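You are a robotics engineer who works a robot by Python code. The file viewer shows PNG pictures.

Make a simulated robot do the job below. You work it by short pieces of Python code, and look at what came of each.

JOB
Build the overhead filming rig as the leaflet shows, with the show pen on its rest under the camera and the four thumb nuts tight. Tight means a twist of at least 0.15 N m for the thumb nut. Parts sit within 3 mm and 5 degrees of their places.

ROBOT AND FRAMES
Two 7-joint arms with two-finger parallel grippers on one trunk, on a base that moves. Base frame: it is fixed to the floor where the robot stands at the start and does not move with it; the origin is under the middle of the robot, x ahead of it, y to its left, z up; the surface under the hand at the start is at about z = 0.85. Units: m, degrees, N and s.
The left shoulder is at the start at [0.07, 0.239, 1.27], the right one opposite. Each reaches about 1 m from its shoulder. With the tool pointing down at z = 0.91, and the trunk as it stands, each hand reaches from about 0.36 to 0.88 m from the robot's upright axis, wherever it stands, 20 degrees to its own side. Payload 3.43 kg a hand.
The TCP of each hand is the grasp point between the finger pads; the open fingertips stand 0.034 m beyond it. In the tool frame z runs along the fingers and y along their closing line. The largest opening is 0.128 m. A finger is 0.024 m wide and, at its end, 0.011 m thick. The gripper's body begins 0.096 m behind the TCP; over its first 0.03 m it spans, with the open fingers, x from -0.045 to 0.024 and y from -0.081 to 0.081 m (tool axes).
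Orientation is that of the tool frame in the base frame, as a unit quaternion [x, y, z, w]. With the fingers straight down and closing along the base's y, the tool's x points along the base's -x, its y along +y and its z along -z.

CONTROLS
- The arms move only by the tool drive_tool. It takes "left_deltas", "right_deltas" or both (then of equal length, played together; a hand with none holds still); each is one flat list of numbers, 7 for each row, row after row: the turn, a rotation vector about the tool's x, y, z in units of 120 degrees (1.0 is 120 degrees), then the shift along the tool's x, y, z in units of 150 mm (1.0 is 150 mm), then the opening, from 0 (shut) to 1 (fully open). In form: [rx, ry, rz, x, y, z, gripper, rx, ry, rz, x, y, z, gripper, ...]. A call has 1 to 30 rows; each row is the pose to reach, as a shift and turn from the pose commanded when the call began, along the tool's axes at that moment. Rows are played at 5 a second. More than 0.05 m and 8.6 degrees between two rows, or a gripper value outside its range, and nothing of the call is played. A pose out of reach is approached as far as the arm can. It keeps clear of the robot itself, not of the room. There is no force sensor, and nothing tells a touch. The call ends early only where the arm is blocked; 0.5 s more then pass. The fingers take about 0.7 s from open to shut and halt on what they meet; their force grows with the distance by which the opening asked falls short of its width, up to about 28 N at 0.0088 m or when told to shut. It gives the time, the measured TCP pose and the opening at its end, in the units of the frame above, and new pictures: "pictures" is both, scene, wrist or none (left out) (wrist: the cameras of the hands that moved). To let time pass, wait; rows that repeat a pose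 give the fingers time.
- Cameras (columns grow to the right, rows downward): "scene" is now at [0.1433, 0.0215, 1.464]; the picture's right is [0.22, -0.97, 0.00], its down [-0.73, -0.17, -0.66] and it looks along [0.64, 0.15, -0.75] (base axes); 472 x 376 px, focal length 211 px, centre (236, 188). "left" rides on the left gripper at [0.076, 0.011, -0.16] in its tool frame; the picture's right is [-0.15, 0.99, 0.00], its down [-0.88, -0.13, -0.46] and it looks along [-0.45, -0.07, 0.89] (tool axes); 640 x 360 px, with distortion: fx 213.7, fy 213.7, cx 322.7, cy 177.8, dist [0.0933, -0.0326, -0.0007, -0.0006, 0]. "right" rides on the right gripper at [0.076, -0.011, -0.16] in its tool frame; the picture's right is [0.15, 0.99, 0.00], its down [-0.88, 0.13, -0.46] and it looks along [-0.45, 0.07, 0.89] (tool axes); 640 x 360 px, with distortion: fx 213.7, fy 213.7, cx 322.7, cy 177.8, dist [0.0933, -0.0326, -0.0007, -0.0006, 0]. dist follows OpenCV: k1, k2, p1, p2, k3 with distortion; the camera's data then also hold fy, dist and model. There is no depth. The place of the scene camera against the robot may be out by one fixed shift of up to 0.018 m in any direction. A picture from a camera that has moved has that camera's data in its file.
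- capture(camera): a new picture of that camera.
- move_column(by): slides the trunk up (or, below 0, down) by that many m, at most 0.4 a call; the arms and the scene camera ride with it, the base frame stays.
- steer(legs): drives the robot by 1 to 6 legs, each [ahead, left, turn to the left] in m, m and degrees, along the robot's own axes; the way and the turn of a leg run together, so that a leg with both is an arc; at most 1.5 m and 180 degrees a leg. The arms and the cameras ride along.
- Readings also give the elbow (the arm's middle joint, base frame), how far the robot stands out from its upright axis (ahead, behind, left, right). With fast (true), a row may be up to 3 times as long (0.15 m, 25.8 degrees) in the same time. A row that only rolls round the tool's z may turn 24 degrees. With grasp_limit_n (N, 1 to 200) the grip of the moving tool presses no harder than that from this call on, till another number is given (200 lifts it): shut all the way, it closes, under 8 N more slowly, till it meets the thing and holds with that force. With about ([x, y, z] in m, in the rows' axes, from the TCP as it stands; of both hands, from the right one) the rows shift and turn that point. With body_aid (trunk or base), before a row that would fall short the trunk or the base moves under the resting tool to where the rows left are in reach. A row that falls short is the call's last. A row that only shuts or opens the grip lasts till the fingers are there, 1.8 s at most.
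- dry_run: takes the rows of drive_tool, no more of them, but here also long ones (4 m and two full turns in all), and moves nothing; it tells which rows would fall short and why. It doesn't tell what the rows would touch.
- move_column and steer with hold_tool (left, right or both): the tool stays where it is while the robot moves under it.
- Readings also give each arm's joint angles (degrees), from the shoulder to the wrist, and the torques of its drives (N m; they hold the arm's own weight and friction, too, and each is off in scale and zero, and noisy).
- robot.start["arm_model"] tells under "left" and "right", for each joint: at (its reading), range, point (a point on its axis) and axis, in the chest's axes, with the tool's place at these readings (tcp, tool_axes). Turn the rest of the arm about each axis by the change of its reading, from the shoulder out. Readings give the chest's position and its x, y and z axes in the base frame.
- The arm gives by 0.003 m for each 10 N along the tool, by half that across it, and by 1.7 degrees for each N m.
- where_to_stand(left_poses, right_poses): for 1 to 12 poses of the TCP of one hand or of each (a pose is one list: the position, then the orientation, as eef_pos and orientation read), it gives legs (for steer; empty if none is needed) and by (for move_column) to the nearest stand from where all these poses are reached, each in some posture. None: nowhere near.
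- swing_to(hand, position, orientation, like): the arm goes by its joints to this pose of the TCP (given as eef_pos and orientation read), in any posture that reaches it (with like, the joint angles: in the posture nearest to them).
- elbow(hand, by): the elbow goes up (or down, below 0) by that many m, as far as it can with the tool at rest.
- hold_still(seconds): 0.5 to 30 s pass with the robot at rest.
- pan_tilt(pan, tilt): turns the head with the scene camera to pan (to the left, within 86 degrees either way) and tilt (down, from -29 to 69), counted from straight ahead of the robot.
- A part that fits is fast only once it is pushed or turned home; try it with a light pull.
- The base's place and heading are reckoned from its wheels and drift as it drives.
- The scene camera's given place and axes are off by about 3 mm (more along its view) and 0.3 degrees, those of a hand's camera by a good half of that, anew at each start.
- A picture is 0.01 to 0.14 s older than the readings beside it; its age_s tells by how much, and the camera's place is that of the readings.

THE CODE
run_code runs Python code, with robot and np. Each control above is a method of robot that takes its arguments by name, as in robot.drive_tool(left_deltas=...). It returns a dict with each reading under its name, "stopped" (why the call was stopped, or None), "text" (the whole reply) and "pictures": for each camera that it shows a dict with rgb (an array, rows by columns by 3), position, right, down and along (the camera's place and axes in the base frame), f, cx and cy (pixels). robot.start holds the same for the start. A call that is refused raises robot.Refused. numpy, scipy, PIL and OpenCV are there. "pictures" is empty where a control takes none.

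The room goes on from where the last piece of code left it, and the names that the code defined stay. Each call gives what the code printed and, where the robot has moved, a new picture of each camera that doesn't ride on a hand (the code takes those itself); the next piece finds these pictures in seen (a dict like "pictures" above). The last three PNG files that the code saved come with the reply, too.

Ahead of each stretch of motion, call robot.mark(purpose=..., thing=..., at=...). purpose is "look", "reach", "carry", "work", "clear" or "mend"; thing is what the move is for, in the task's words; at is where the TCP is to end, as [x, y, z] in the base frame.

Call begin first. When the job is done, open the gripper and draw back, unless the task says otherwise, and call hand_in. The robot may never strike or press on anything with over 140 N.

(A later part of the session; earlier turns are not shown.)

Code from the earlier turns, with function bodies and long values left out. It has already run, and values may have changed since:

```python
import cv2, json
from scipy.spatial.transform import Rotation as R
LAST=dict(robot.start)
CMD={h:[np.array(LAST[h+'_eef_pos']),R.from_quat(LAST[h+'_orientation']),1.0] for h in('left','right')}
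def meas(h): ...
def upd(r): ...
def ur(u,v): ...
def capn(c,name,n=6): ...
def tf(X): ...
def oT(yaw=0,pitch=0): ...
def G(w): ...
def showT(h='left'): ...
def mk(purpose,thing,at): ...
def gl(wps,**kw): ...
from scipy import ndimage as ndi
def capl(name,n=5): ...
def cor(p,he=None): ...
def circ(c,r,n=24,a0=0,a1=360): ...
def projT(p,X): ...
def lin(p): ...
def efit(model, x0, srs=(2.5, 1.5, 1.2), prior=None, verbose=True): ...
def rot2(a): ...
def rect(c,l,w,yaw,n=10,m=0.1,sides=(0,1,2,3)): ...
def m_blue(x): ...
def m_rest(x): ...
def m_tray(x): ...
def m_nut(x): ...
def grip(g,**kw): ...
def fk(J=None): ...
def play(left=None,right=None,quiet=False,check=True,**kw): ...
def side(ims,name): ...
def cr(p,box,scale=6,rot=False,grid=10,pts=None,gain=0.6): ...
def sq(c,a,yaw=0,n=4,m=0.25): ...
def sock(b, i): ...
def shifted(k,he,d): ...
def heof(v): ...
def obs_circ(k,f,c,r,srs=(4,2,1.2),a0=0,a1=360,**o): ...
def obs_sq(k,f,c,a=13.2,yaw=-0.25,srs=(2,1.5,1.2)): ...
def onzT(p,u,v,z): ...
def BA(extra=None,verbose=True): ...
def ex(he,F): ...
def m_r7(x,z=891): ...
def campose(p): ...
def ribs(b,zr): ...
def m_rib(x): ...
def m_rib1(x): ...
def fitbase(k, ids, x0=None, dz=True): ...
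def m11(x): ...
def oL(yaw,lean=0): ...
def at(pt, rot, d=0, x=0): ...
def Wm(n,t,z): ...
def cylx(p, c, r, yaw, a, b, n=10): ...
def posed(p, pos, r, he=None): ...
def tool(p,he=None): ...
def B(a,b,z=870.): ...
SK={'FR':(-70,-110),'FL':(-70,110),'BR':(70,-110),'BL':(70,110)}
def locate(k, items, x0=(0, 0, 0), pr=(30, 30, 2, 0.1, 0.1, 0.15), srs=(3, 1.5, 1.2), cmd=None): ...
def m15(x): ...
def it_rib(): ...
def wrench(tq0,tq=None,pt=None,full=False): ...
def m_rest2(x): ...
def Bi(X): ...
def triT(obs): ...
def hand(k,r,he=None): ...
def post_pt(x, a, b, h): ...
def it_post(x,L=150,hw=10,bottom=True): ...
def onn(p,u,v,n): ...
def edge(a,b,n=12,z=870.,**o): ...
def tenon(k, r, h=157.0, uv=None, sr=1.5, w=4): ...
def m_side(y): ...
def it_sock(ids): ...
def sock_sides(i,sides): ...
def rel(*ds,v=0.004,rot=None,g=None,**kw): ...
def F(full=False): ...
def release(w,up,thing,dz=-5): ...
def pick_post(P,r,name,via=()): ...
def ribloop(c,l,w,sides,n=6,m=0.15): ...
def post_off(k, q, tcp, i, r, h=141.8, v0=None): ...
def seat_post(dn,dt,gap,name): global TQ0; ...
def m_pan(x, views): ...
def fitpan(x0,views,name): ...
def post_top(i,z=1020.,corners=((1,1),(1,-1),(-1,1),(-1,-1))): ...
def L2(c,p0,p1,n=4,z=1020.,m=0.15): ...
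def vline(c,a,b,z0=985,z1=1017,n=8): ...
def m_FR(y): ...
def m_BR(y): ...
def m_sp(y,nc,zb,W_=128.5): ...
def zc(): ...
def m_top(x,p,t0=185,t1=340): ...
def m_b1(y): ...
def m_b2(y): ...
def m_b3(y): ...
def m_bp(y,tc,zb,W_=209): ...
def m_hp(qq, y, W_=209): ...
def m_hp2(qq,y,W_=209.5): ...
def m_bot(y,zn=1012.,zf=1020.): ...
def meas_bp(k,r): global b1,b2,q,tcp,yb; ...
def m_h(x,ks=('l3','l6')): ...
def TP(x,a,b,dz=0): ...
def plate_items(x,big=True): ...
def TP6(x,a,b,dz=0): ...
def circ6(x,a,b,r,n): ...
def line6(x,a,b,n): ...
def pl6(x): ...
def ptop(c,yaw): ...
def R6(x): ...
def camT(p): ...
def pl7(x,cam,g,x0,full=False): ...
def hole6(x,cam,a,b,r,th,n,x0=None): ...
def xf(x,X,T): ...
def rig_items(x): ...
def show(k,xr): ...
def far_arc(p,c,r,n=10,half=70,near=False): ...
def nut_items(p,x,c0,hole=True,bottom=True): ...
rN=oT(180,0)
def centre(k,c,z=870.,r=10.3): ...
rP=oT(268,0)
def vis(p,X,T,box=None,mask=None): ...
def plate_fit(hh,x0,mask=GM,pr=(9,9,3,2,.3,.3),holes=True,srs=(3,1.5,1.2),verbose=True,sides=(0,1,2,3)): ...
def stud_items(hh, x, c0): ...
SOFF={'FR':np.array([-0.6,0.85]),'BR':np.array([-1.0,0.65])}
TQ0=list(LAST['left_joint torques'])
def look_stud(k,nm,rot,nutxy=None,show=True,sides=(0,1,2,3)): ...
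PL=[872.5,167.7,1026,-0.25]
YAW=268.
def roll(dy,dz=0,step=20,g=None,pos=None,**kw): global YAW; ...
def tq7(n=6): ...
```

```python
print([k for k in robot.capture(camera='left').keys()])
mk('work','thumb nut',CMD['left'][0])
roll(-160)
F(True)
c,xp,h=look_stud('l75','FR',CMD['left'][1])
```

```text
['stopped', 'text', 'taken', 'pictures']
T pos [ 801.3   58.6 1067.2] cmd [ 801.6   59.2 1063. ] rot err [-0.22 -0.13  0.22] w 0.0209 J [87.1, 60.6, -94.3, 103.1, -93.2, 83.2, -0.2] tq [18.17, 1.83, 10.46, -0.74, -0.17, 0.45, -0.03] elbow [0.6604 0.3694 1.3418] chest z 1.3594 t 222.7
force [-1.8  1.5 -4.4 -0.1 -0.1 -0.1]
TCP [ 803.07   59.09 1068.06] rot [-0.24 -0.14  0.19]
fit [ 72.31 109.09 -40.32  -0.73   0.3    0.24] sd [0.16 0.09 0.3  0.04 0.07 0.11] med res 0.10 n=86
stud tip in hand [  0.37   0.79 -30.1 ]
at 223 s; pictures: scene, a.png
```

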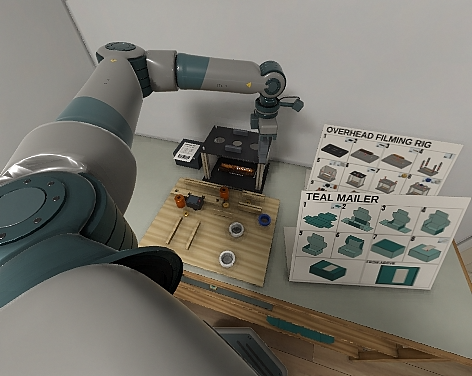

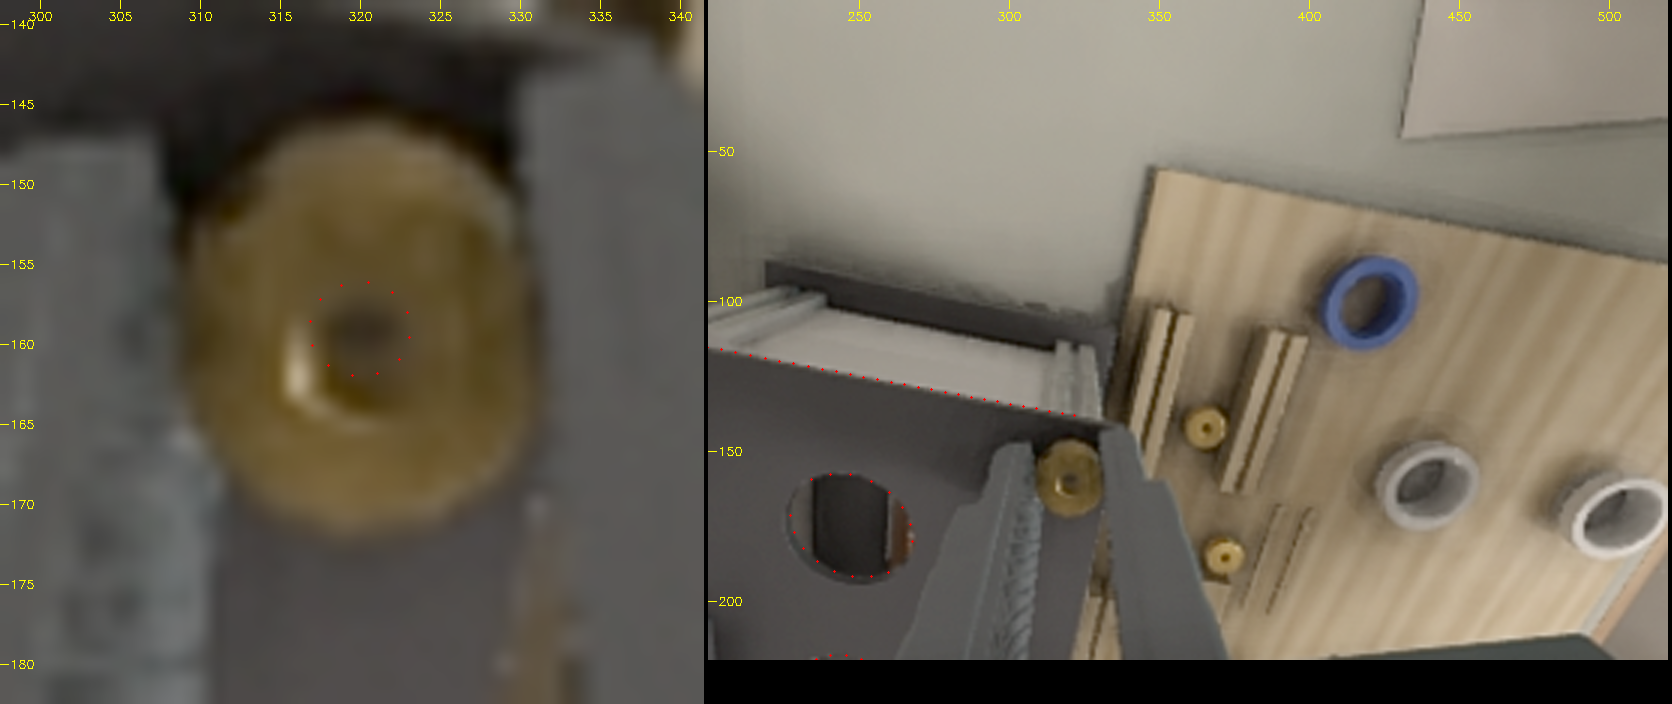

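```python
roll(-160)
F(True)
c,xp,h=look_stud('l76','FR',CMD['left'][1])
```

```text
T pos [ 800.5   58.5 1066.9] cmd [ 801.6   59.2 1063. ] rot err [-0.23 -0.28  0.04] w 0.0209 J [88.9, 60.6, -96.3, 103.2, -92.5, 82.7, -160.1] tq [20.1, 1.23, 10.69, -0.8, 0.08, 0.65, -0.03] elbow [0.6625 0.3685 1.345 ] chest z 1.3556 t 224.9
force [-0.8  0.  -1.7  0.3  0.4 -0.1]
TCP [ 799.6    58.04 1066.41] rot [-0.26 -0.17  0.04]
fit [ 71.68 108.38 -39.95  -0.75   0.44   0.3 ] sd [0.04 0.03 0.08 0.04 0.04 0.04] med res 0.07 n=99
stud tip in hand [ -0.3    0.09 -29.9 ]
at 225 s; pictures: scene, a.png
```

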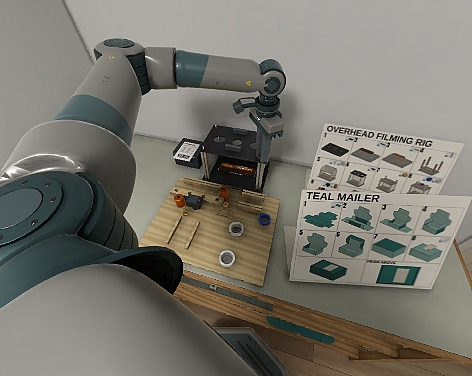

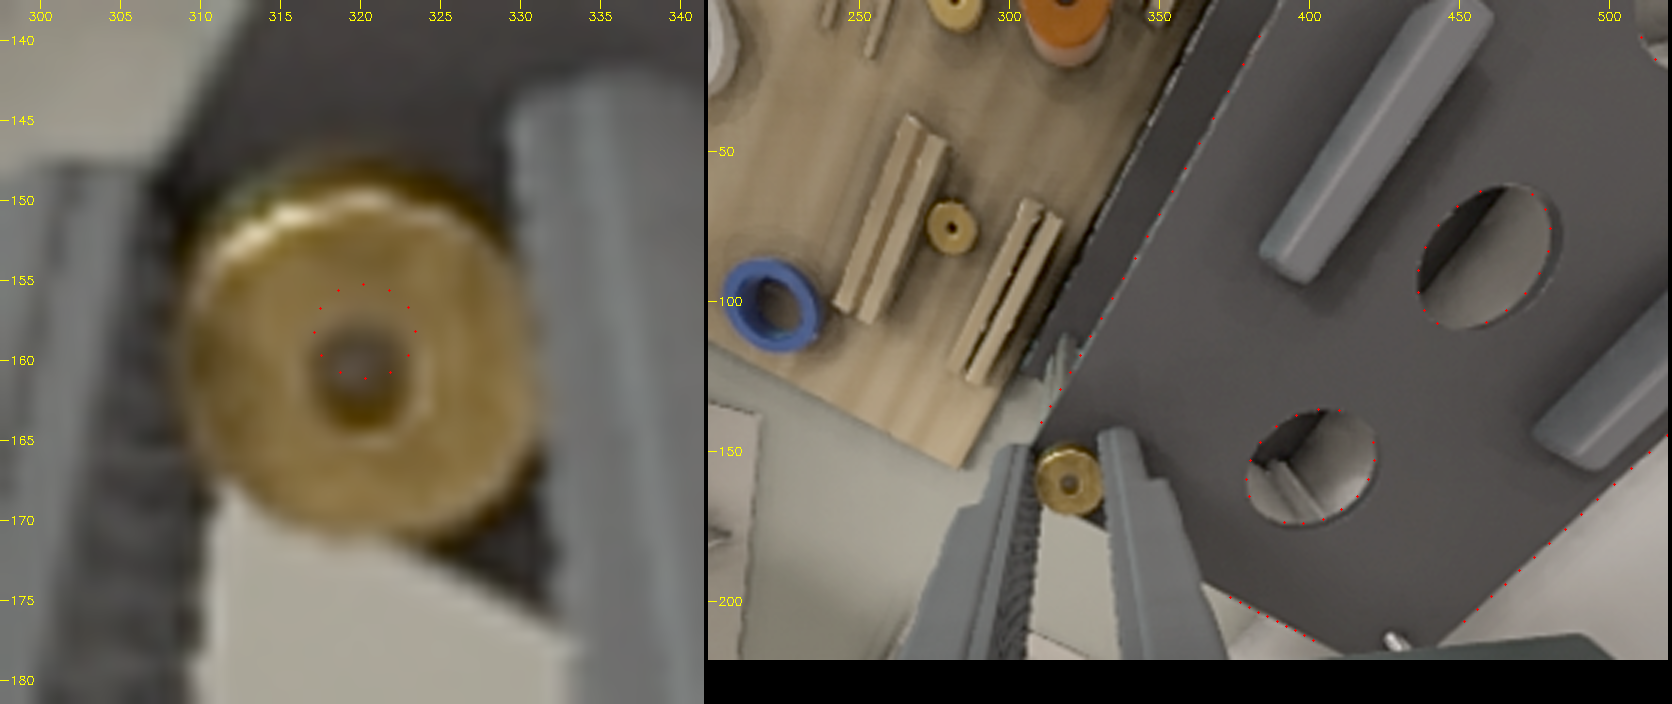

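```python
def t7(): return LAST['left_joint torques'][6]
def rollq(dy,step=23.5,g=None,dz=0):
    global YAW
    n=int(np.ceil(abs(dy)/step)); p0,r0,g0=CMD['left']; s=np.linspace(0,1,n+1)[1:]
    seq=[(p0+Wm(0,0,dz*u),R.from_rotvec([0,0,np.radians(dy*u)])*r0,g0 if g is None else g) for u in s]
    r=play(left=seq,quiet=True); YAW+=dy
    pm,rm=meas('left'); print(' yaw %.0f z %.1f J7 %.0f tq7 %.2f w %.4f yawerr %.2f t %.1f'%(YAW,pm[2]*1000,LAST['left_joint angles'][6],t7(),LAST['left_grip_width'],np.degrees((rm*CMD['left'][1].inv()).as_rotvec())[2],LAST['t']), wrench(TQ0).round(1))
    return r
def setg(g,dz=0):
    p0,r0,_=CMD['left']; play(left=[(p0,r0,g)],quiet=True)
print(YAW)
setg(G(0.034)); rollq(320)
c,xp,h=look_stud('l77','FR',CMD['left'][1])
setg(0); rollq(-160); rollq(-160)
```

```text
-52.0
Traceback (most recent call last):
  File "code131", line 12, in <module>
    setg(G(0.034)); rollq(320)
                    ~~~~~^^^^^
  File "code131", line 6, in rollq
    r=play(left=seq,quiet=True); YAW+=dy
  File "code20", line 21, in play
    if 'every row is in reach' not in d['text']: raise RuntimeError('dry: '+d['text'])
                                                 ^^^^^^^^^^^^^^^^^^^^^^^^^^^^^^^^^^^^^
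RuntimeError: dry: left hand would fall short: row 8, 9, 10, 11, 12, 13, 14 (row 8: joint 7 at its end (1 is at the shoulder); short by 0.0 m and 165.0 degrees; another posture of the arm reaches the last pose; with body_aid the robot looks for a place from which the rows are in reach)
at 226 s; pictures: scene
```

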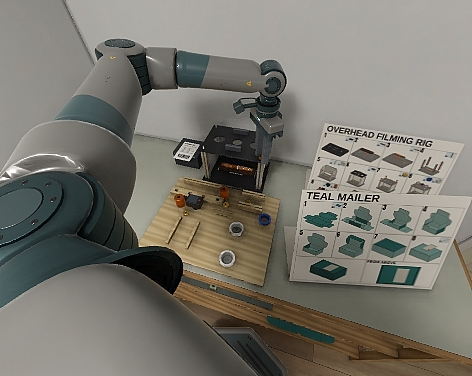

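```python
def rollrows(steps,step=23.5):
    # steps: ('g',val) or ('r',dyaw); rows about the tool z (down): roll = -yaw
    g=CMD['left'][2]; a=0; out=[]
    for k,v in steps:
        if k=='g': g=v; out+=[0,0,-a/120,0,0,0,g]
        else:
            n=int(np.ceil(abs(v)/step))
            for i in range(n): a+=v/n; out+=[0,0,-a/120,0,0,0,g]
    return [float(x) for x in out],a,g
def spin(steps,**kw):
    global YAW
    rw,a,g=rollrows(steps)
    d=robot.dry_run(left_deltas=rw)
    if 'every row is in reach' not in d['text']: raise RuntimeError(d['text'])
    r=robot.drive_tool(left_deltas=rw,**kw); upd(r)
    CMD['left']=[CMD['left'][0],R.from_rotvec([0,0,np.radians(a)])*CMD['left'][1],g]; YAW+=a
    pm,rm=meas('left'); print(' yaw %.0f z %.1f J7 %.0f tq7 %.2f w %.4f yawerr %.2f t %.1f'%(YAW,pm[2]*1000,LAST['left_joint angles'][6],t7(),LAST['left_grip_width'],np.degrees((rm*CMD['left'][1].inv()).as_rotvec())[2],LAST['t']), wrench(TQ0).round(1))
    if r['stopped'] or 'short' in r['text']: print(r['text']); raise RuntimeError('stopped')
    return r
showT()
spin([('r',320)])
c,xp,h=look_stud('l77','FR',CMD['left'][1])
spin([('g',0),('r',-320)])
```

```text
T pos [ 801.9   58.5 1065.6] cmd [ 801.6   59.2 1063. ] rot err [ 0.    0.   -0.11] w 0.0339 J [88.8, 60.6, -96.3, 103.2, -92.5, 82.7, -160.3] tq [21.44, 0.37, 12.63, -1.39, -0.31, 0.25, 0.03] elbow [0.6641 0.368  1.3462] chest z 1.3556 t 226.0
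 yaw 268 z 1064.3 J7 160 tq7 -0.02 w 0.0339 yawerr 0.10 t 229.4 [-0.6  0.1  0.2]
TCP [ 801.79   57.63 1064.49] rot [-0.06 -0.36  0.07]
fit [ 69.9  109.45 -38.74  -0.04  -0.08   0.27] sd [0.08 0.07 0.09 0.05 0.06 0.11] med res 0.13 n=84
stud tip in hand [ -0.73   0.36 -27.76]
 yaw -52 z 1064.1 J7 -160 tq7 -0.06 w 0.0206 yawerr -0.17 t 233.3 [-0.3  1.   2.9]
at 233 s; pictures: scene, a.png
```

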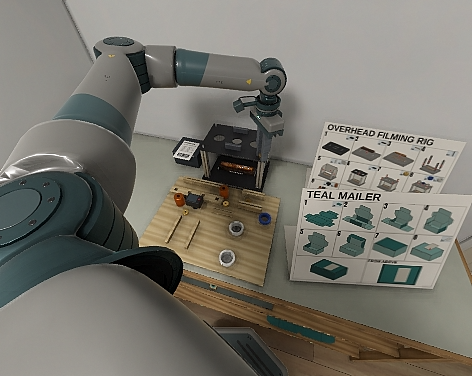

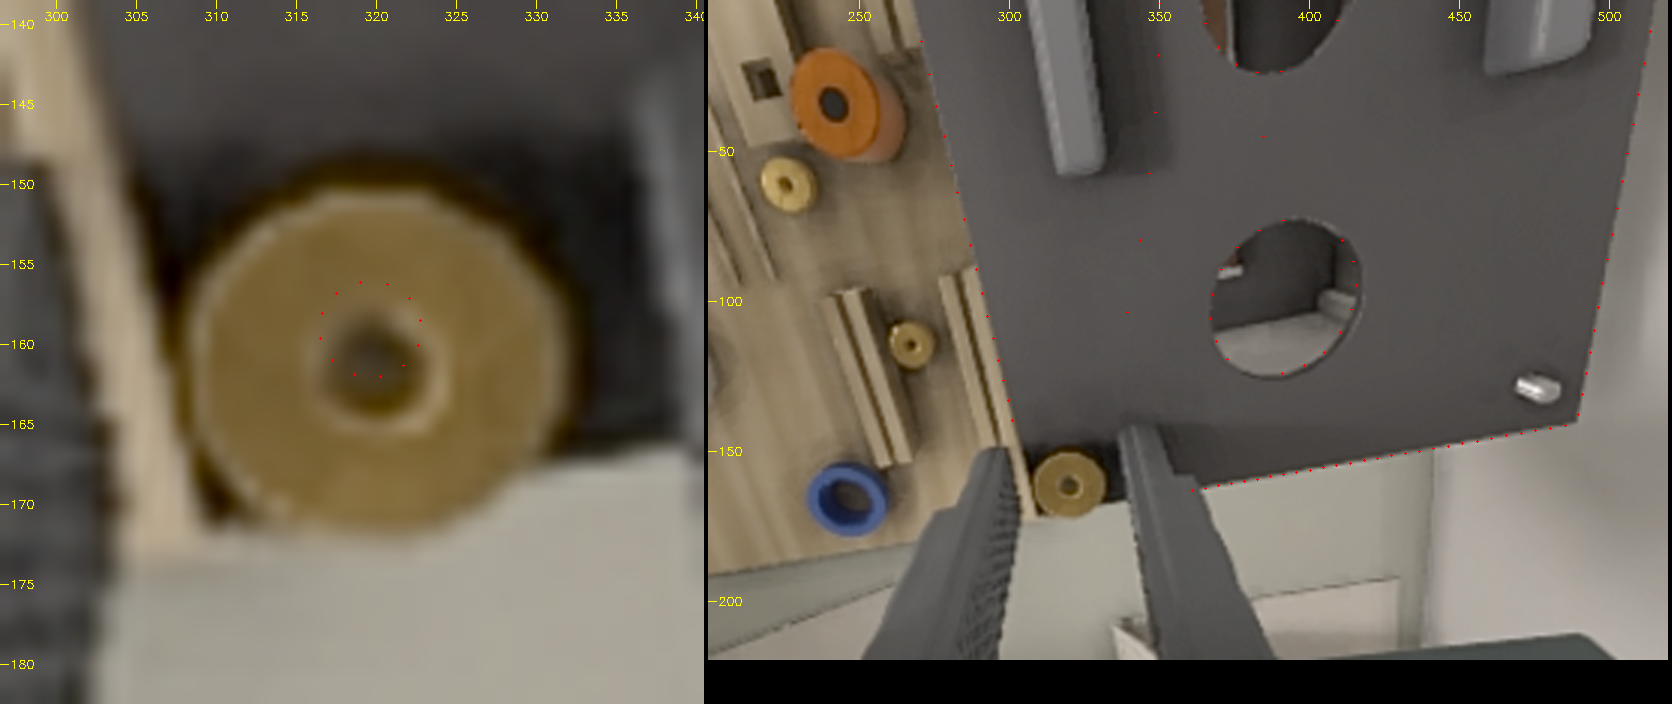

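```python
def nut_h(k,nm,show=False,sides=(0,1,2,3)):
    import io,contextlib
    with contextlib.redirect_stdout(io.StringIO()):
        c,xp,h=look_stud(k,nm,CMD['left'][1],show=False,sides=sides)
    z0=c[2]+3
    y=efit(lambda y:[(h,*circ((y[0],y[1],z0),y[2],32),dict(ch=[-1,-0.6,1.0]))],[c[0],c[1],10.6],srs=(2.5,1.5,1.2),verbose=False)
    cam=camT(h); d=np.r_[y[:2],z0]-cam; s=((c[:2]-cam[:2])@d[:2])/(d[:2]@d[:2]); X=cam+s*d
    print(k,'stud',c.round(2),'nut top above plate %.2f'%(X[2]-(c[2]-10.5)),'side err',(X[:2]-c[:2]).round(2),'r %.2f'%y[2])
    uv=projT(h,c)
    return cr(k,(uv[0]-16,uv[1]-16,uv[0]+16,uv[1]+18),12,grid=0)
ims=[]
def cycle(k,nm,stroke=320):
    spin([('g',G(0.034)),('r',stroke)])
    ims.append(nut_h(k,nm))
    spin([('g',0),('r',-stroke)])
for k in('l78','l79'):
    cycle(k,'FR')
    if t7()>0.13 or t7()<-0.15: break
side(ims,'a')
```

```text
yaw 268 z 1064.4 J7 160 tq7 0.01 w 0.0339 yawerr -0.06 t 237.1 [-0.7  0.4  1. ]
l78 stud [ -0.68  -0.13 -27.69] nut top above plate 15.86 side err [ 0.2  -0.04] r 10.88
 yaw -52 z 1063.2 J7 -160 tq7 -0.01 w 0.0205 yawerr -0.27 t 241.0 [2.2 1.2 6.6]
 yaw 268 z 1064.4 J7 160 tq7 0.03 w 0.0346 yawerr -0.31 t 244.8 [-0.7  0.4  0.7]
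l79 stud [ -0.07  -0.56 -27.43] nut top above plate 13.87 side err [ 0.19 -0.04] r 10.88
 yaw -52 z 1063.9 J7 -160 tq7 -0.02 w 0.0207 yawerr -0.17 t 248.7 [ 1.2 -0.4  5.5]
at 249 s; pictures: scene, a.png
```

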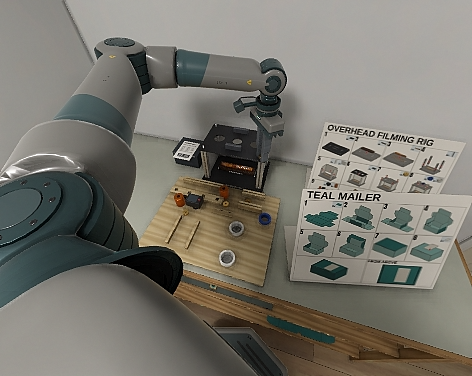

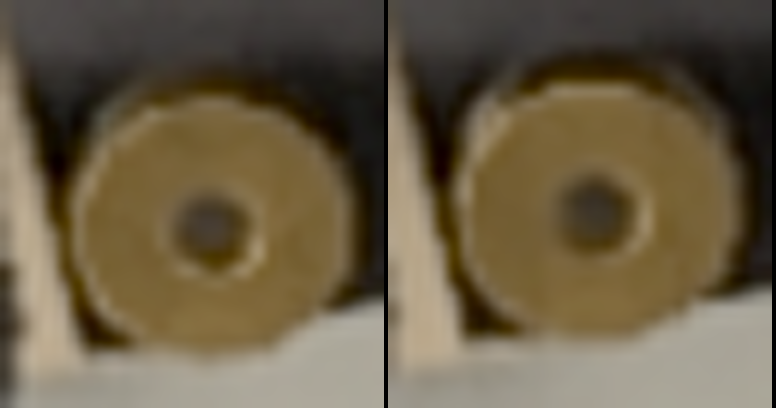

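```python
ims=[]
def cycle2(k,nm,stroke=320,parts=2):
    spin([('g',G(0.034)),('r',stroke)])
    ims.append(nut_h(k,nm))
    for i in range(parts):
        spin(([('g',0)] if i==0 else [])+[('r',-stroke/parts)])
        if abs(t7())>0.14: return True
    return False
for k in('l80','l81'):
    if cycle2(k,'FR'): break
side(ims,'a')
```

```text
yaw 268 z 1063.5 J7 160 tq7 0.03 w 0.0349 yawerr 0.01 t 252.5 [-1.2  0.7  2. ]
l80 stud [ -0.33   0.46 -29.09] nut top above plate 13.49 side err [ 0.1  -0.02] r 10.75
 yaw 108 z 1063.5 J7 -0 tq7 -0.10 w 0.0207 yawerr -0.03 t 255.1 [-1.1  0.9  0.1]
 yaw -52 z 1064.1 J7 -160 tq7 -0.09 w 0.0206 yawerr 0.14 t 257.0 [-1.7  0.2  0.2]
 yaw 268 z 1064.2 J7 160 tq7 0.06 w 0.0345 yawerr 0.01 t 260.9 [-0.9  0.3  0.8]
l81 stud [ -0.54   0.13 -28.5 ] nut top above plate 13.63 side err [-0.02  0.  ] r 10.79
 yaw 108 z 1064.5 J7 0 tq7 -0.15 w 0.0209 yawerr 0.38 t 263.3 [-1.1 -1.4 -0.2]
at 263 s; pictures: scene, a.png
```

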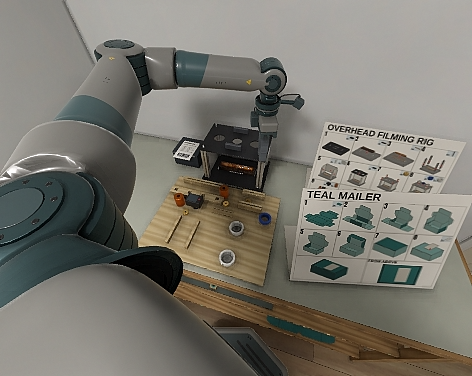

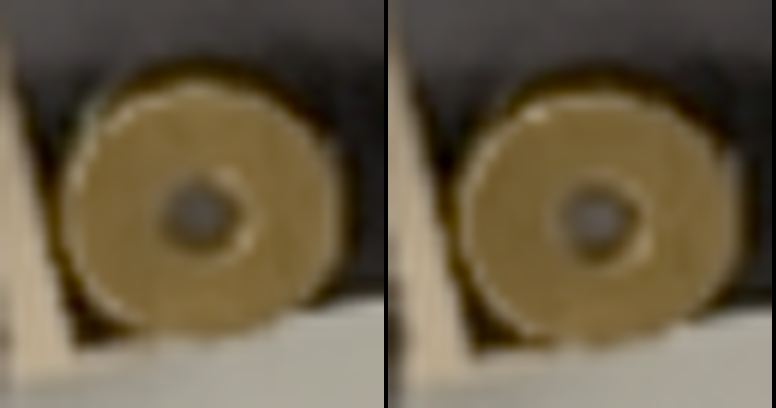

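```python
def nutcrop(k,size=15,scale=10,z=None):
    q=cor(k); h=hand(k,rP)
    y=efit(lambda y:[(h,*circ((y[0],y[1],-25),y[2],32),dict(ch=[-1,-0.6,1.0]))],[-0.5,-0.5,10.6],srs=(2.5,1.5,1.2),verbose=False)
    g=np.arange(-size,size,1/scale); X,Y=np.meshgrid(g,g)
    uv=projT(h,np.stack([y[0]+X,y[1]-Y,np.full_like(X,-25)],-1)).astype(np.float32)
    im=cv2.remap(q['rgb'],uv[...,0],uv[...,1],cv2.INTER_LANCZOS4).astype(float)
    return (255*np.clip(im/np.percentile(im[60:240,60:240],99.5),0,1)).astype(np.uint8)
side([nutcrop(k) for k in('l77','l78','l79','l80','l81')],'a')
p=capl('l82'); side([cr(p,(295,135,345,185),14)],'b')
print(LAST['text'][:1500])
```

```text
taken
at 263 s; pictures: a.png, b.png
```

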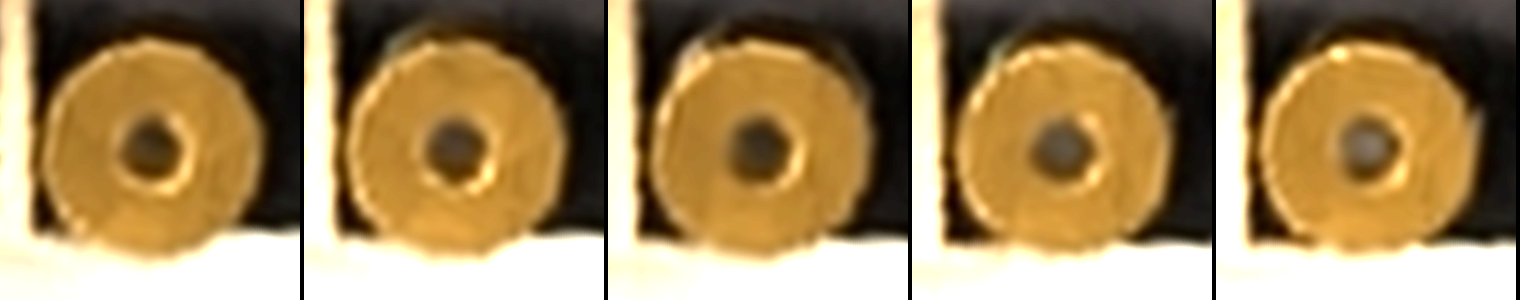

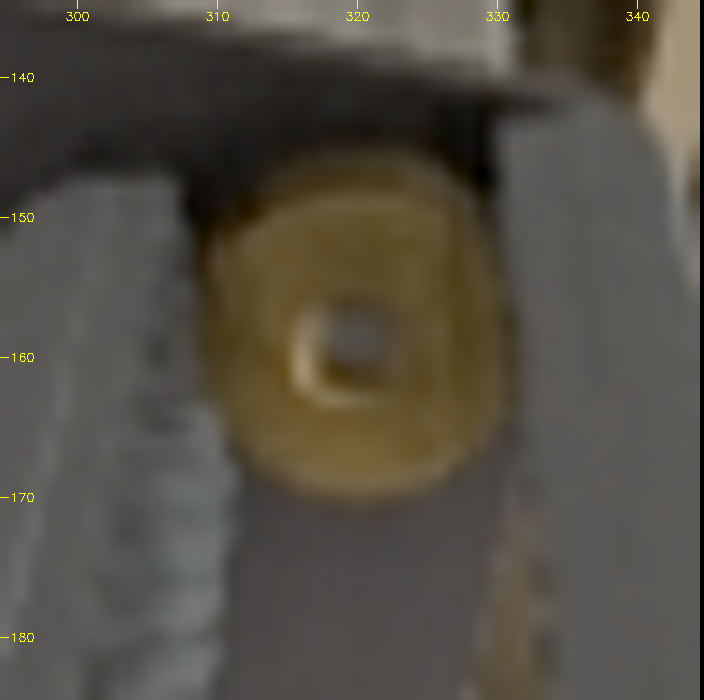

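```python
def reads(n=4):
    out=[]
    for i in range(n):
        r=robot.hold_still(seconds=0.5); upd(r); out.append(r['left_joint torques'])
    out=np.array(out); print(out[:,6],'mean',out.mean(0).round(2),'J7',r['left_joint angles'][6],'w',r['left_grip_width']); return r
r=reads(4); print(r['text'])
```

```text
[ 0.04 -0.05 -0.14 -0.12] mean [21.52 -0.3  12.62 -0.44 -0.08 -0.17 -0.07] J7 0.2 w 0.0209
t: 265.4
left_eef_pos: [0.8003, -0.0571, 1.0645]
left_orientation: [0.764, -0.645, 0.003, -0.002]
left_grip_width: 0.0209
left_joint angles: [88.2, 60.7, -94.7, 103.5, -92.9, 83.8, 0.2]
left_joint torques: [21.47, -0.5, 12.74, -0.75, 0.12, -0.27, -0.12]
left_elbow: [0.7085, 0.2672, 1.3374]
right_eef_pos: [0.2809, -0.5356, 1.3288]
right_orientation: [0.377, 0.894, -0.091, 0.224]
right_grip_width: 0.1281
right_joint angles: [148.0, 60.1, -118.8, 139.7, 97.0, -81.1, 82.7]
right_joint torques: [13.24, -11.54, 9.05, -6.38, -0.57, 0.27, 0.19]
right_elbow: [-0.0967, -0.62, 1.5451]
trunk travel left (down, up): [-0.832, 0.108]
robot x, y, heading: [0.1017, -0.0154, -37.5]
stands out: [0.65, 0.299, 0.673, 0.673]
chest position: [0.1036, -0.0196, 1.3485]
chest axes: [[0.7939, -0.6081, -0.003], [0.6081, 0.7939, -0.0005], [0.0027, -0.0015, 1.0]]
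head pan, tilt: [44.9, 50.0]
at 265 s; pictures: scene
```

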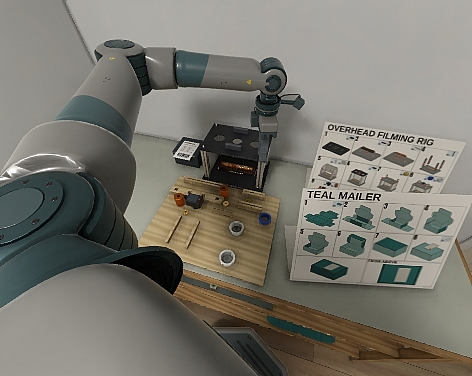

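```python
def nut_ray(k,nm,rot,sides=(0,1,2,3),uv=None):
    p=cor(k); tcp=tf(campose(p)[0])*1000; re=tf(np.degrees((campose(p)[1]*rot.inv()).as_rotvec())); h=hand(k,rot)
    xp,pts=plate_fit(h,[PL[0]-tcp[0],PL[1]-tcp[1],PL[2]-tcp[2],-0.5-re[2],-re[0],-re[1]],pr=(9,9,3,2,.2,.2),sides=sides,verbose=False)
    a,b=SK[nm]; c=TP6(xp,a+SOFF[nm][0],b+SOFF[nm][1],10.5); z0=c[2]+3
    # hole rim of the nut + outer rim (tool-x sides only)
    y=efit(lambda y:[(h,*circ((y[0],y[1],z0),y[2],32),dict(ch=[-1,-0.6,1.0]))],[c[0],c[1],10.6],srs=(2.5,1.5,1.2),verbose=False)
    y2=efit(lambda y:[(h,*circ((y[0],y[1],z0),y[2],16),dict(ch=[1,0.6,-1.0]))],[y[0],y[1],3.3],srs=(1.5,1.2),verbose=False)
    inv=lambda X:R6(xp).inv().apply(X-xp[:3])
    cam=inv(camT(h)); out=[]
    for yy in(y,y2):
        d=inv(np.r_[yy[:2],z0])-cam; out.append((cam,d/np.linalg.norm(d)))
    print(k,'plate z %.2f'%(c[2]-10.5),'px',projT(h,np.r_[y[:2],z0]).round(2),projT(h,np.r_[y2[:2],z0]).round(2),'r',y[2].round(2),y2[2].round(2))
    return out
def meet(rs):
    A=sum(np.eye(3)-np.outer(d,d) for c,d in rs); b=sum((np.eye(3)-np.outer(d,d))@c for c,d in rs); return np.linalg.solve(A,b)
RY={k:nut_ray(k,'FR',oT(y,0)) for k,y in(('l74',268),('l75',108),('l76',-52),('l77',268),('l78',268),('l79',268),('l80',268),('l81',268),('l82',108))}
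for j in(0,1):
    print(meet([RY['l74'][j],RY['l75'][j]]).round(2),meet([RY['l81'][j],RY['l82'][j]]).round(2))
    X=meet([RY['l81'][j],RY['l82'][j]])
    for k in RY:
        c,d=RY[k][j]; s=((X[:2]-c[:2])@d[:2])/(d[:2]@d[:2]); print('  ',k,(c+s*d).round(2))
```

```text
l74 plate z -41.13 px [320.26 160.73] [320.09 160.86] r 10.92 3.05
l75 plate z -37.27 px [319.52 161.05] [320.44 160.98] r 10.61 3.26
l76 plate z -40.40 px [319.83 160.71] [319.97 161.06] r 10.9 3.23
l77 plate z -38.27 px [319.81 161.65] [319.96 161.67] r 10.91 2.89
l78 plate z -38.19 px [319.96 161.84] [320.2  161.82] r 10.88 2.98
l79 plate z -38.16 px [320.71 161.42] [320.77 161.46] r 10.89 3.12
l80 plate z -39.55 px [320.16 159.61] [320.23 159.72] r 10.74 3.06
l81 plate z -38.93 px [319.86 160.27] [320.08 160.1 ] r 10.78 3.1
l82 plate z -39.13 px [320.03 159.25] [320.24 159.16] r 10.74 3.07
[ -70.73 -109.71   15.9 ] [ -70.61 -109.65   12.32]
   l74 [ -70.34 -109.71   16.01]
   l75 [ -71.11 -109.64   15.84]
   l76 [ -70.72 -109.71   15.44]
   l77 [ -70.52 -109.67   15.49]
   l78 [ -70.53 -109.67   14.52]
   l79 [ -70.55 -109.67   13.42]
   l80 [ -70.6  -109.65   12.08]
   l81 [ -70.74 -109.63   12.38]
   l82 [ -70.49 -109.64   12.26]
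[ -71.24 -109.88   15.68] [ -70.61 -109.65   11.99]
   l74 [ -70.5  -109.68   16.32]
   l75 [ -71.93 -109.65   15.32]
   l76 [ -70.6  -109.65   16.24]
   l77 [ -70.39 -109.7    15.51]
   l78 [ -70.32 -109.71   14.47]
   l79 [ -70.49 -109.68   13.52]
   l80 [ -70.54 -109.67   12.34]
   l81 [ -70.53 -109.67   11.95]
   l82 [ -70.69 -109.67   12.03]
at 265 s; pictures: none, as the robot has not moved
```

```python
def facets(k,rot,z=-26.,rr=(9.3,11.8),verbose=True):
    h=hand(k,rot)
    y=efit(lambda y:[(h,*circ((y[0],y[1],z),y[2],32),dict(ch=[-1,-0.6,1.0]))],[-0.5,-0.5,10.6],srs=(2.5,1.5,1.2),verbose=False)
    a=np.radians(np.arange(0,360,2.)); rs=np.linspace(y[2]-1.0,y[2]+1.0,9)
    X=np.stack([y[0]+rs[:,None]*np.cos(a),y[1]+rs[:,None]*np.sin(a),np.full((9,len(a)),z)],-1)
    uv=projT(h,X); im=h['rgb'].astype(float); im=im[...,0]-im[...,2]
    v=ndi.map_coordinates(im,[uv[...,1],uv[...,0]],order=3).mean(0); v=(v-ndi.gaussian_filter1d(v,8,mode='wrap'))/v.mean()
    Fo=np.fft.rfft(v)/len(v)*2
    if verbose: print(k,' '.join('%d:%.3f/%4.0f'%(m,abs(Fo[m]),-np.degrees(np.angle(Fo[m]))/m) for m in(8,10,12,14,16,18,20,24)))
    return Fo
for k in('l77','l78','l79','l80','l81'): facets(k,rP)
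facets('l69',rN,z=-26.5);
```

```text
l77 8:0.026/   5 10:0.011/  14 12:0.015/  10 14:0.017/  13 16:0.008/  -2 18:0.002/  -0 20:0.002/  -5 24:0.003/   6
l78 8:0.008/  15 10:0.007/   8 12:0.017/ -11 14:0.021/  -1 16:0.004/  -1 18:0.002/  -6 20:0.003/  -6 24:0.004/   5
l79 8:0.021/  -2 10:0.023/  18 12:0.005/   8 14:0.017/ -11 16:0.006/   4 18:0.006/   7 20:0.002/   6 24:0.002/   1
l80 8:0.016/  15 10:0.006/  17 12:0.013/  -3 14:0.012/   4 16:0.006/  -8 18:0.005/  -6 20:0.005/  -2 24:0.003/   3
l81 8:0.006/  13 10:0.006/  14 12:0.005/  -2 14:0.014/   0 16:0.003/  10 18:0.006/  -8 20:0.005/  -1 24:0.003/   5
l69 8:0.007/ -14 10:0.006/  13 12:0.006/   2 14:0.007/   9 16:0.004/  -7 18:0.002/   7 20:0.002/   1 24:0.001/   4
at 265 s; pictures: none, as the robot has not moved
```

```python
spin([('r',-2),('r',-2),('r',-1.5),('r',-1),('r',-0.7),('r',-0.5)])
r=reads(3)
```

```text
yaw 100 z 1064.5 J7 -8 tq7 -0.12 w 0.0209 yawerr 0.04 t 266.8 [-1.2  0.6  0.6]
[-0.1  -0.01  0.06] mean [21.18  1.67 11.99 -0.81 -0.22  0.41 -0.02] J7 -7.8 w 0.0209
at 268 s; pictures: scene
```

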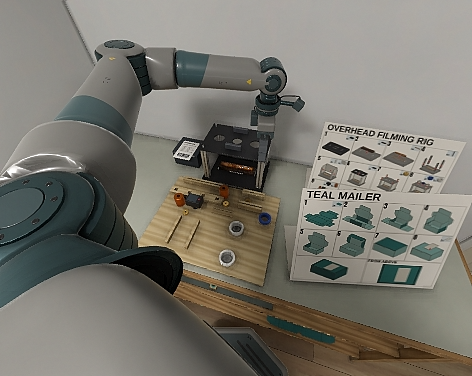

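```python
p=capl('l83',10)
facets('l82',oT(108,0)); facets('l83',CMD['left'][1]); 
for k,y in(('l74',268),('l75',108),('l76',-52),('l70',180),('l71',268),('l72',268),('l73',268)): facets(k,oT(y,0))
side([cr('l82',(300,138,342,178),16,gain=0.5),cr('l83',(300,138,342,178),16,gain=0.5)],'a')
```

```text
l82 8:0.019/ -17 10:0.019/   9 12:0.004/   2 14:0.011/   0 16:0.004/  -9 18:0.001/   4 20:0.006/   8 24:0.000/   7
l83 8:0.038/  22 10:0.004/  -4 12:0.003/   4 14:0.008/  -4 16:0.009/   6 18:0.002/   6 20:0.002/  -6 24:0.002/  -1
l74 8:0.037/   4 10:0.017/  10 12:0.020/ -15 14:0.018/  -4 16:0.005/   2 18:0.007/   7 20:0.002/   4 24:0.002/  -7
l75 8:0.027/ -14 10:0.008/   9 12:0.017/   2 14:0.014/  -9 16:0.002/  -6 18:0.002/   7 20:0.002/  -3 24:0.001/  -6
l76 8:0.016/  20 10:0.023/  16 12:0.001/  -7 14:0.011/  11 16:0.009/   2 18:0.005/  -2 20:0.002/   7 24:0.002/   4
l70 8:0.018/  17 10:0.007/  13 12:0.007/   3 14:0.010/   8 16:0.001/ -10 18:0.001/   7 20:0.000/   1 24:0.000/   6
l71 8:0.037/   6 10:0.017/  -5 12:0.010/ -13 14:0.008/   9 16:0.012/  -1 18:0.005/  -8 20:0.004/   4 24:0.001/   4
l72 8:0.020/  -2 10:0.028/   1 12:0.025/  10 14:0.009/  -3 16:0.004/  -5 18:0.002/   1 20:0.004/  -6 24:0.002/  -4
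l73 8:0.037/   6 10:0.011/   8 12:0.027/  14 14:0.016/  -4 16:0.007/   1 18:0.002/   7 20:0.004/  -7 24:0.001/   3
at 268 s; pictures: a.png
```

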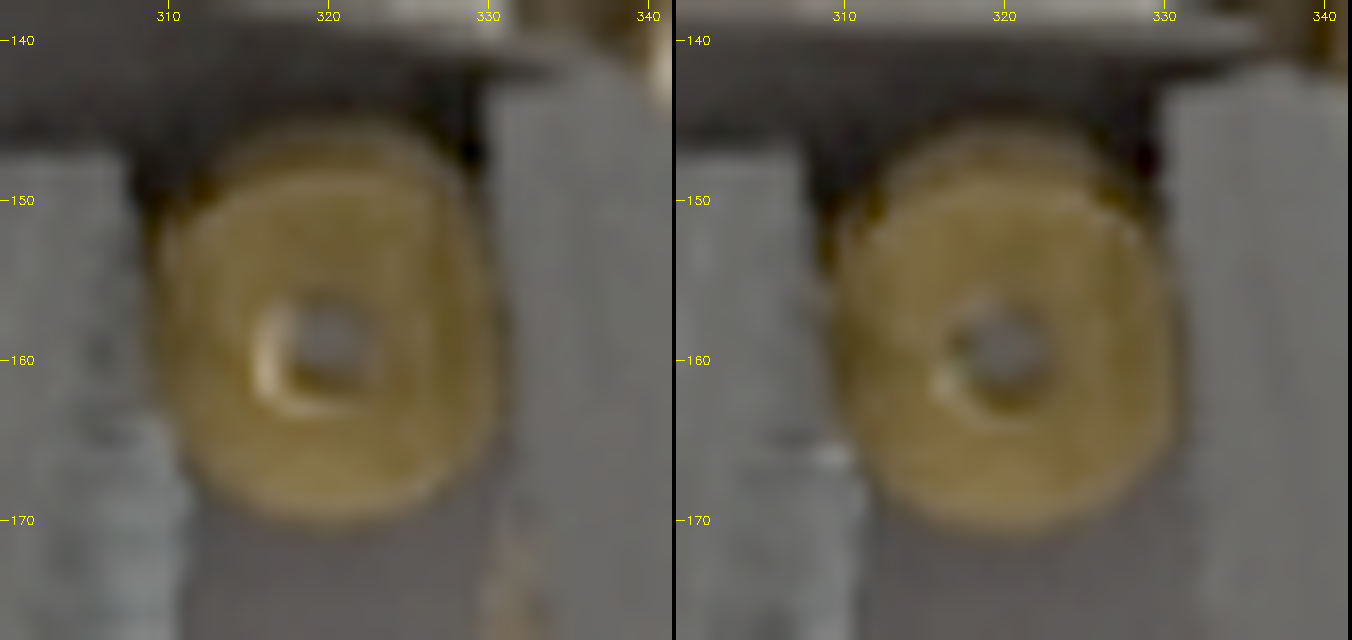

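```python
TQ1=np.mean([LAST['left_joint torques']],0)
pz=CMD['left'][0].copy()
gl([(pz+Wm(0,0,-11),None,0)],v=0.003)
print(wrench(TQ0).round(1),wrench(TQ1).round(1))
p=capl('l84'); nut_ray('l83','FR',CMD['left'][1]); nut_ray('l84','FR',CMD['left'][1])
side([cr('l83',(300,138,342,178),16,gain=0.5),cr('l84',(300,138,342,178),16,gain=0.5)],'a')
```

```text
T pos [ 801.7   58.6 1061.9] cmd [ 801.6   59.2 1052. ] rot err [ 0.03 -0.16 -0.12] w 0.0209 J [87.6, 60.3, -94.4, 102.7, -92.8, 83.8, -8.1] tq [14.0, -0.9, 7.09, -0.78, -0.22, -0.67, 0.07] elbow [0.6626 0.3676 1.3378] chest z 1.3494 t 269.7
[  0.4  -3.8 -16.1] [  1.2  -4.8 -16.7]
l83 plate z -39.13 px [319.92 159.75] [320.28 159.97] r 10.71 3.22
l84 plate z -36.03 px [319.89 161.55] [320.18 161.38] r 10.72 3.2
at 270 s; pictures: scene, a.png
```

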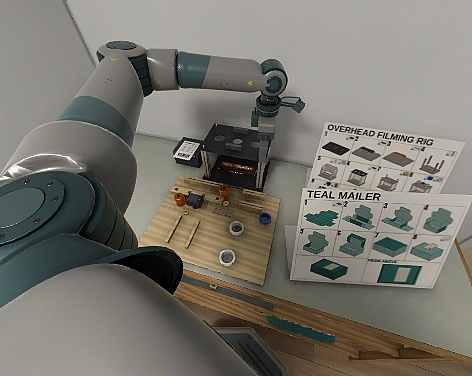

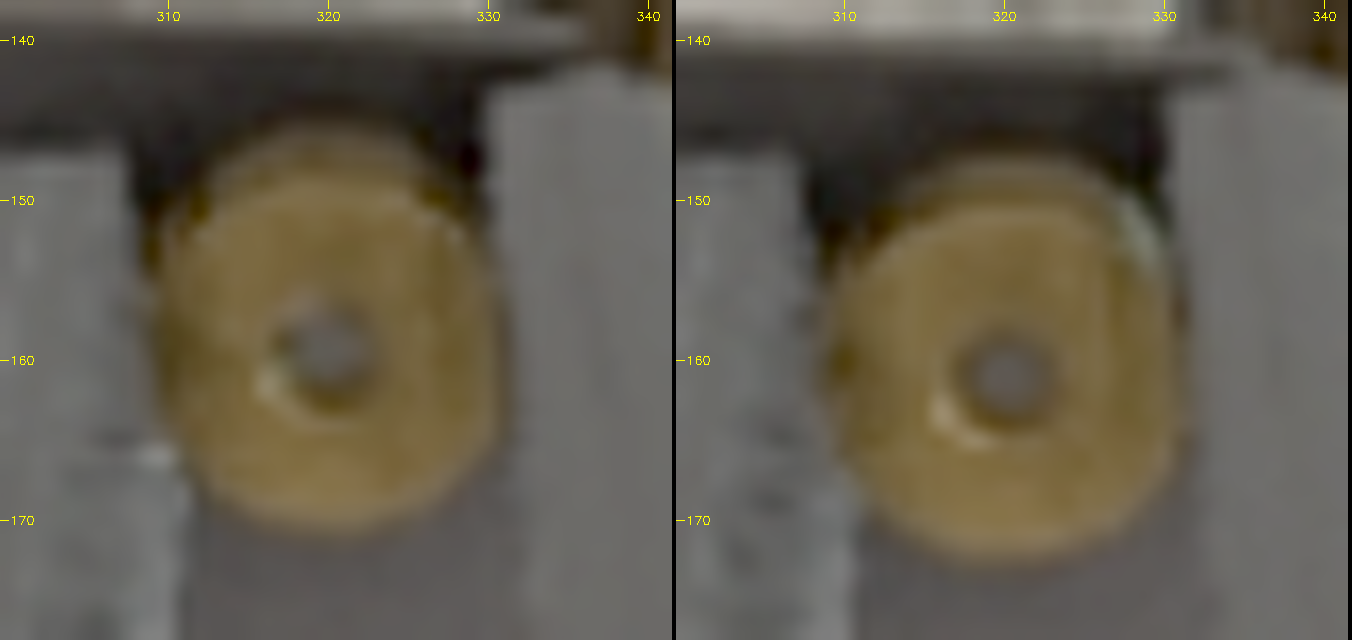

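```python
r=reads(1); print(wrench(TQ0).round(1))
gl([(pz+Wm(0,0,4),None,0)],v=0.005)
print(wrench(TQ0).round(1))
p=capl('l85',3); nut_ray('l85','FR',CMD['left'][1]); print(LAST['t'])
for i in range(2):
    r=reads(1); print(wrench(TQ0).round(1),r['left_eef_pos'])
p=capl('l86',3); nut_ray('l86','FR',CMD['left'][1]);
```

```text
[0.08] mean [13.75 -0.66  7.26 -0.53 -0.18 -0.86  0.08] J7 -8.1 w 0.0209
[  0.5  -4.2 -16.3]
T pos [ 800.6   60.1 1066.7] cmd [ 801.6   59.2 1067. ] rot err [-0.16 -0.03  0.04] w 0.0209 J [88.9, 60.7, -95.4, 103.4, -92.3, 83.7, -7.8] tq [24.07, -0.18, 13.91, -0.47, 0.15, 0.02, 0.01] elbow [0.6638 0.3651 1.3413] chest z 1.3505 t 271.9
[-1.9 -1.6  5.1]
l85 plate z -44.03 px [318.81 150.07] [319.2  150.48] r 10.77 3.0
271.9
[-0.04] mean [23.71 -0.36 14.39 -0.59  0.17  0.07 -0.04] J7 -7.7 w 0.0209
[-2.  -1.5  5.4] [0.8006, -0.0574, 1.0667]
[0.] mean [23.81 -0.49 13.84 -0.42  0.14  0.01  0.  ] J7 -7.7 w 0.0209
[-1.9 -1.8  4.7] [0.8006, -0.0574, 1.0668]
l86 plate z -55.16 px [313.74 159.24] [314.26 160.47] r 10.21 3.0
at 273 s; pictures: scene
```

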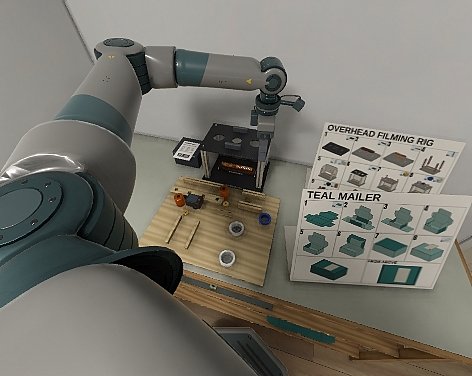

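```python
side([cr(k,(295,130,345,180),10,gain=0.5) for k in('l84','l85','l86')],'a')
side([cr(k,(150,40,480,240),2.4,grid=50) for k in('l84','l86')],'b')
s2=capn('scene','s86',8)
side([cr('s67',(190,115,285,200),8,gain=0.5),cr(s2,(190,115,285,200),8,gain=0.5)],'c')
for k in('l83','l84','l85','l86'): print(tf(campose(cor(k))[0])*1000)
```

```text
[ 801.7153   58.2832 1064.6725]
[ 801.7791   56.8244 1061.4574]
[ 802.2519   59.7419 1067.8583]
[ 801.9948   59.86   1067.9463]
at 273 s; pictures: a.png, b.png, c.png
```

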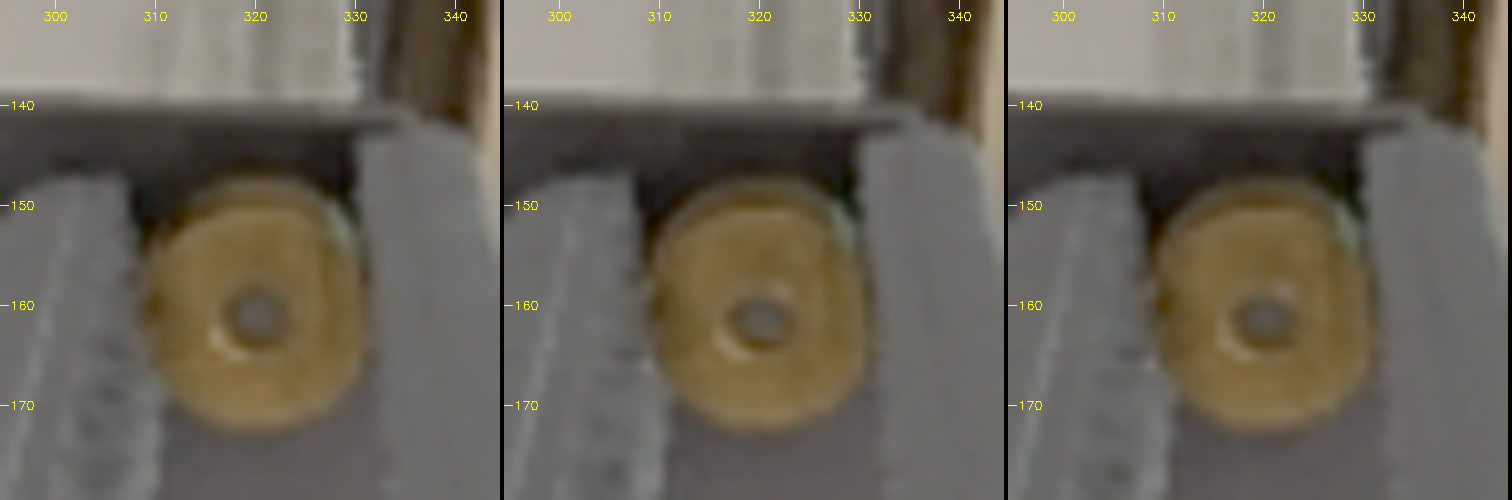

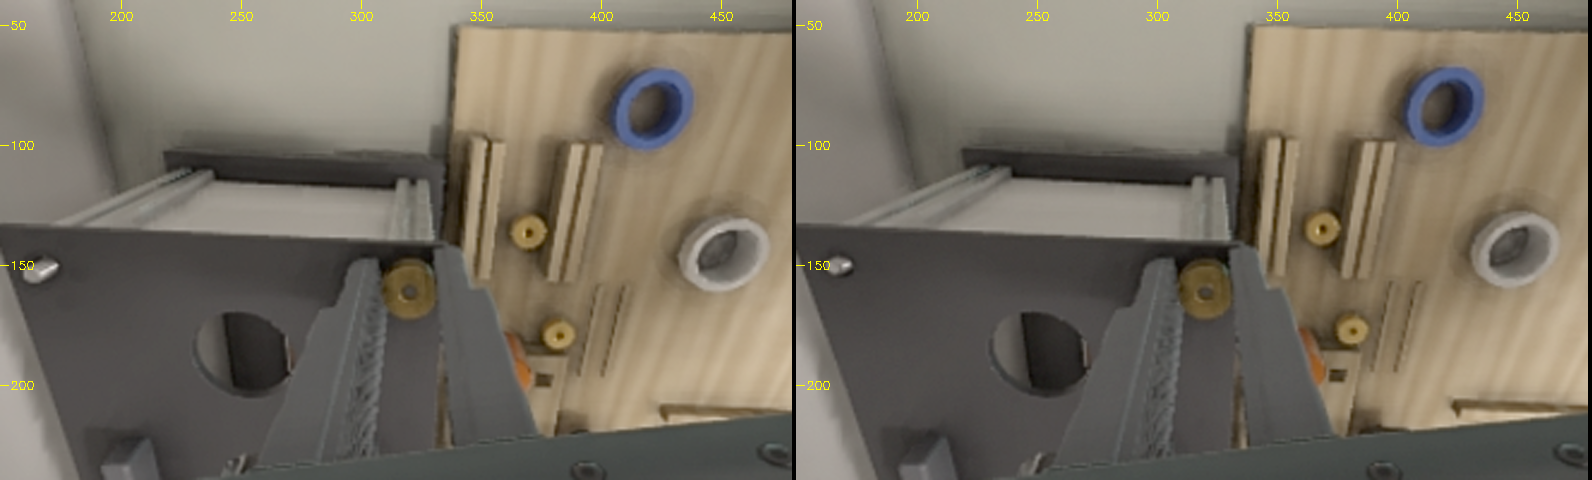

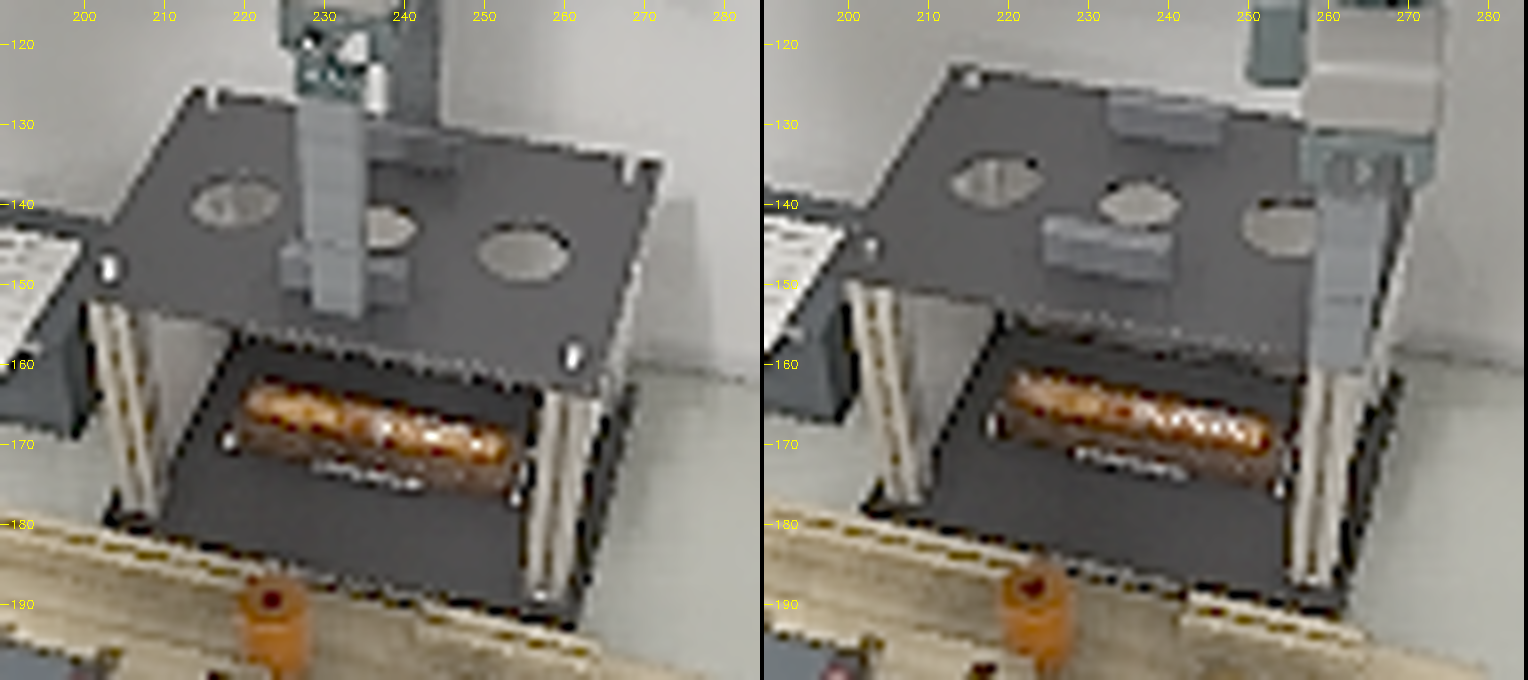

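```python
p=capl('l87',10)
side([cr(k,(310,151,331,171),18,gain=0.5,grid=5) for k in('l75','l84','l87')],'a')
side([cr(k,(300,95,345,150),12,gain=0.7) for k in('l84','l87')],'b')
side([cr(k,(150,95,255,175),7,gain=0.7) for k in('l84','l87')],'c')
```

```text
at 273 s; pictures: a.png, b.png, c.png
```

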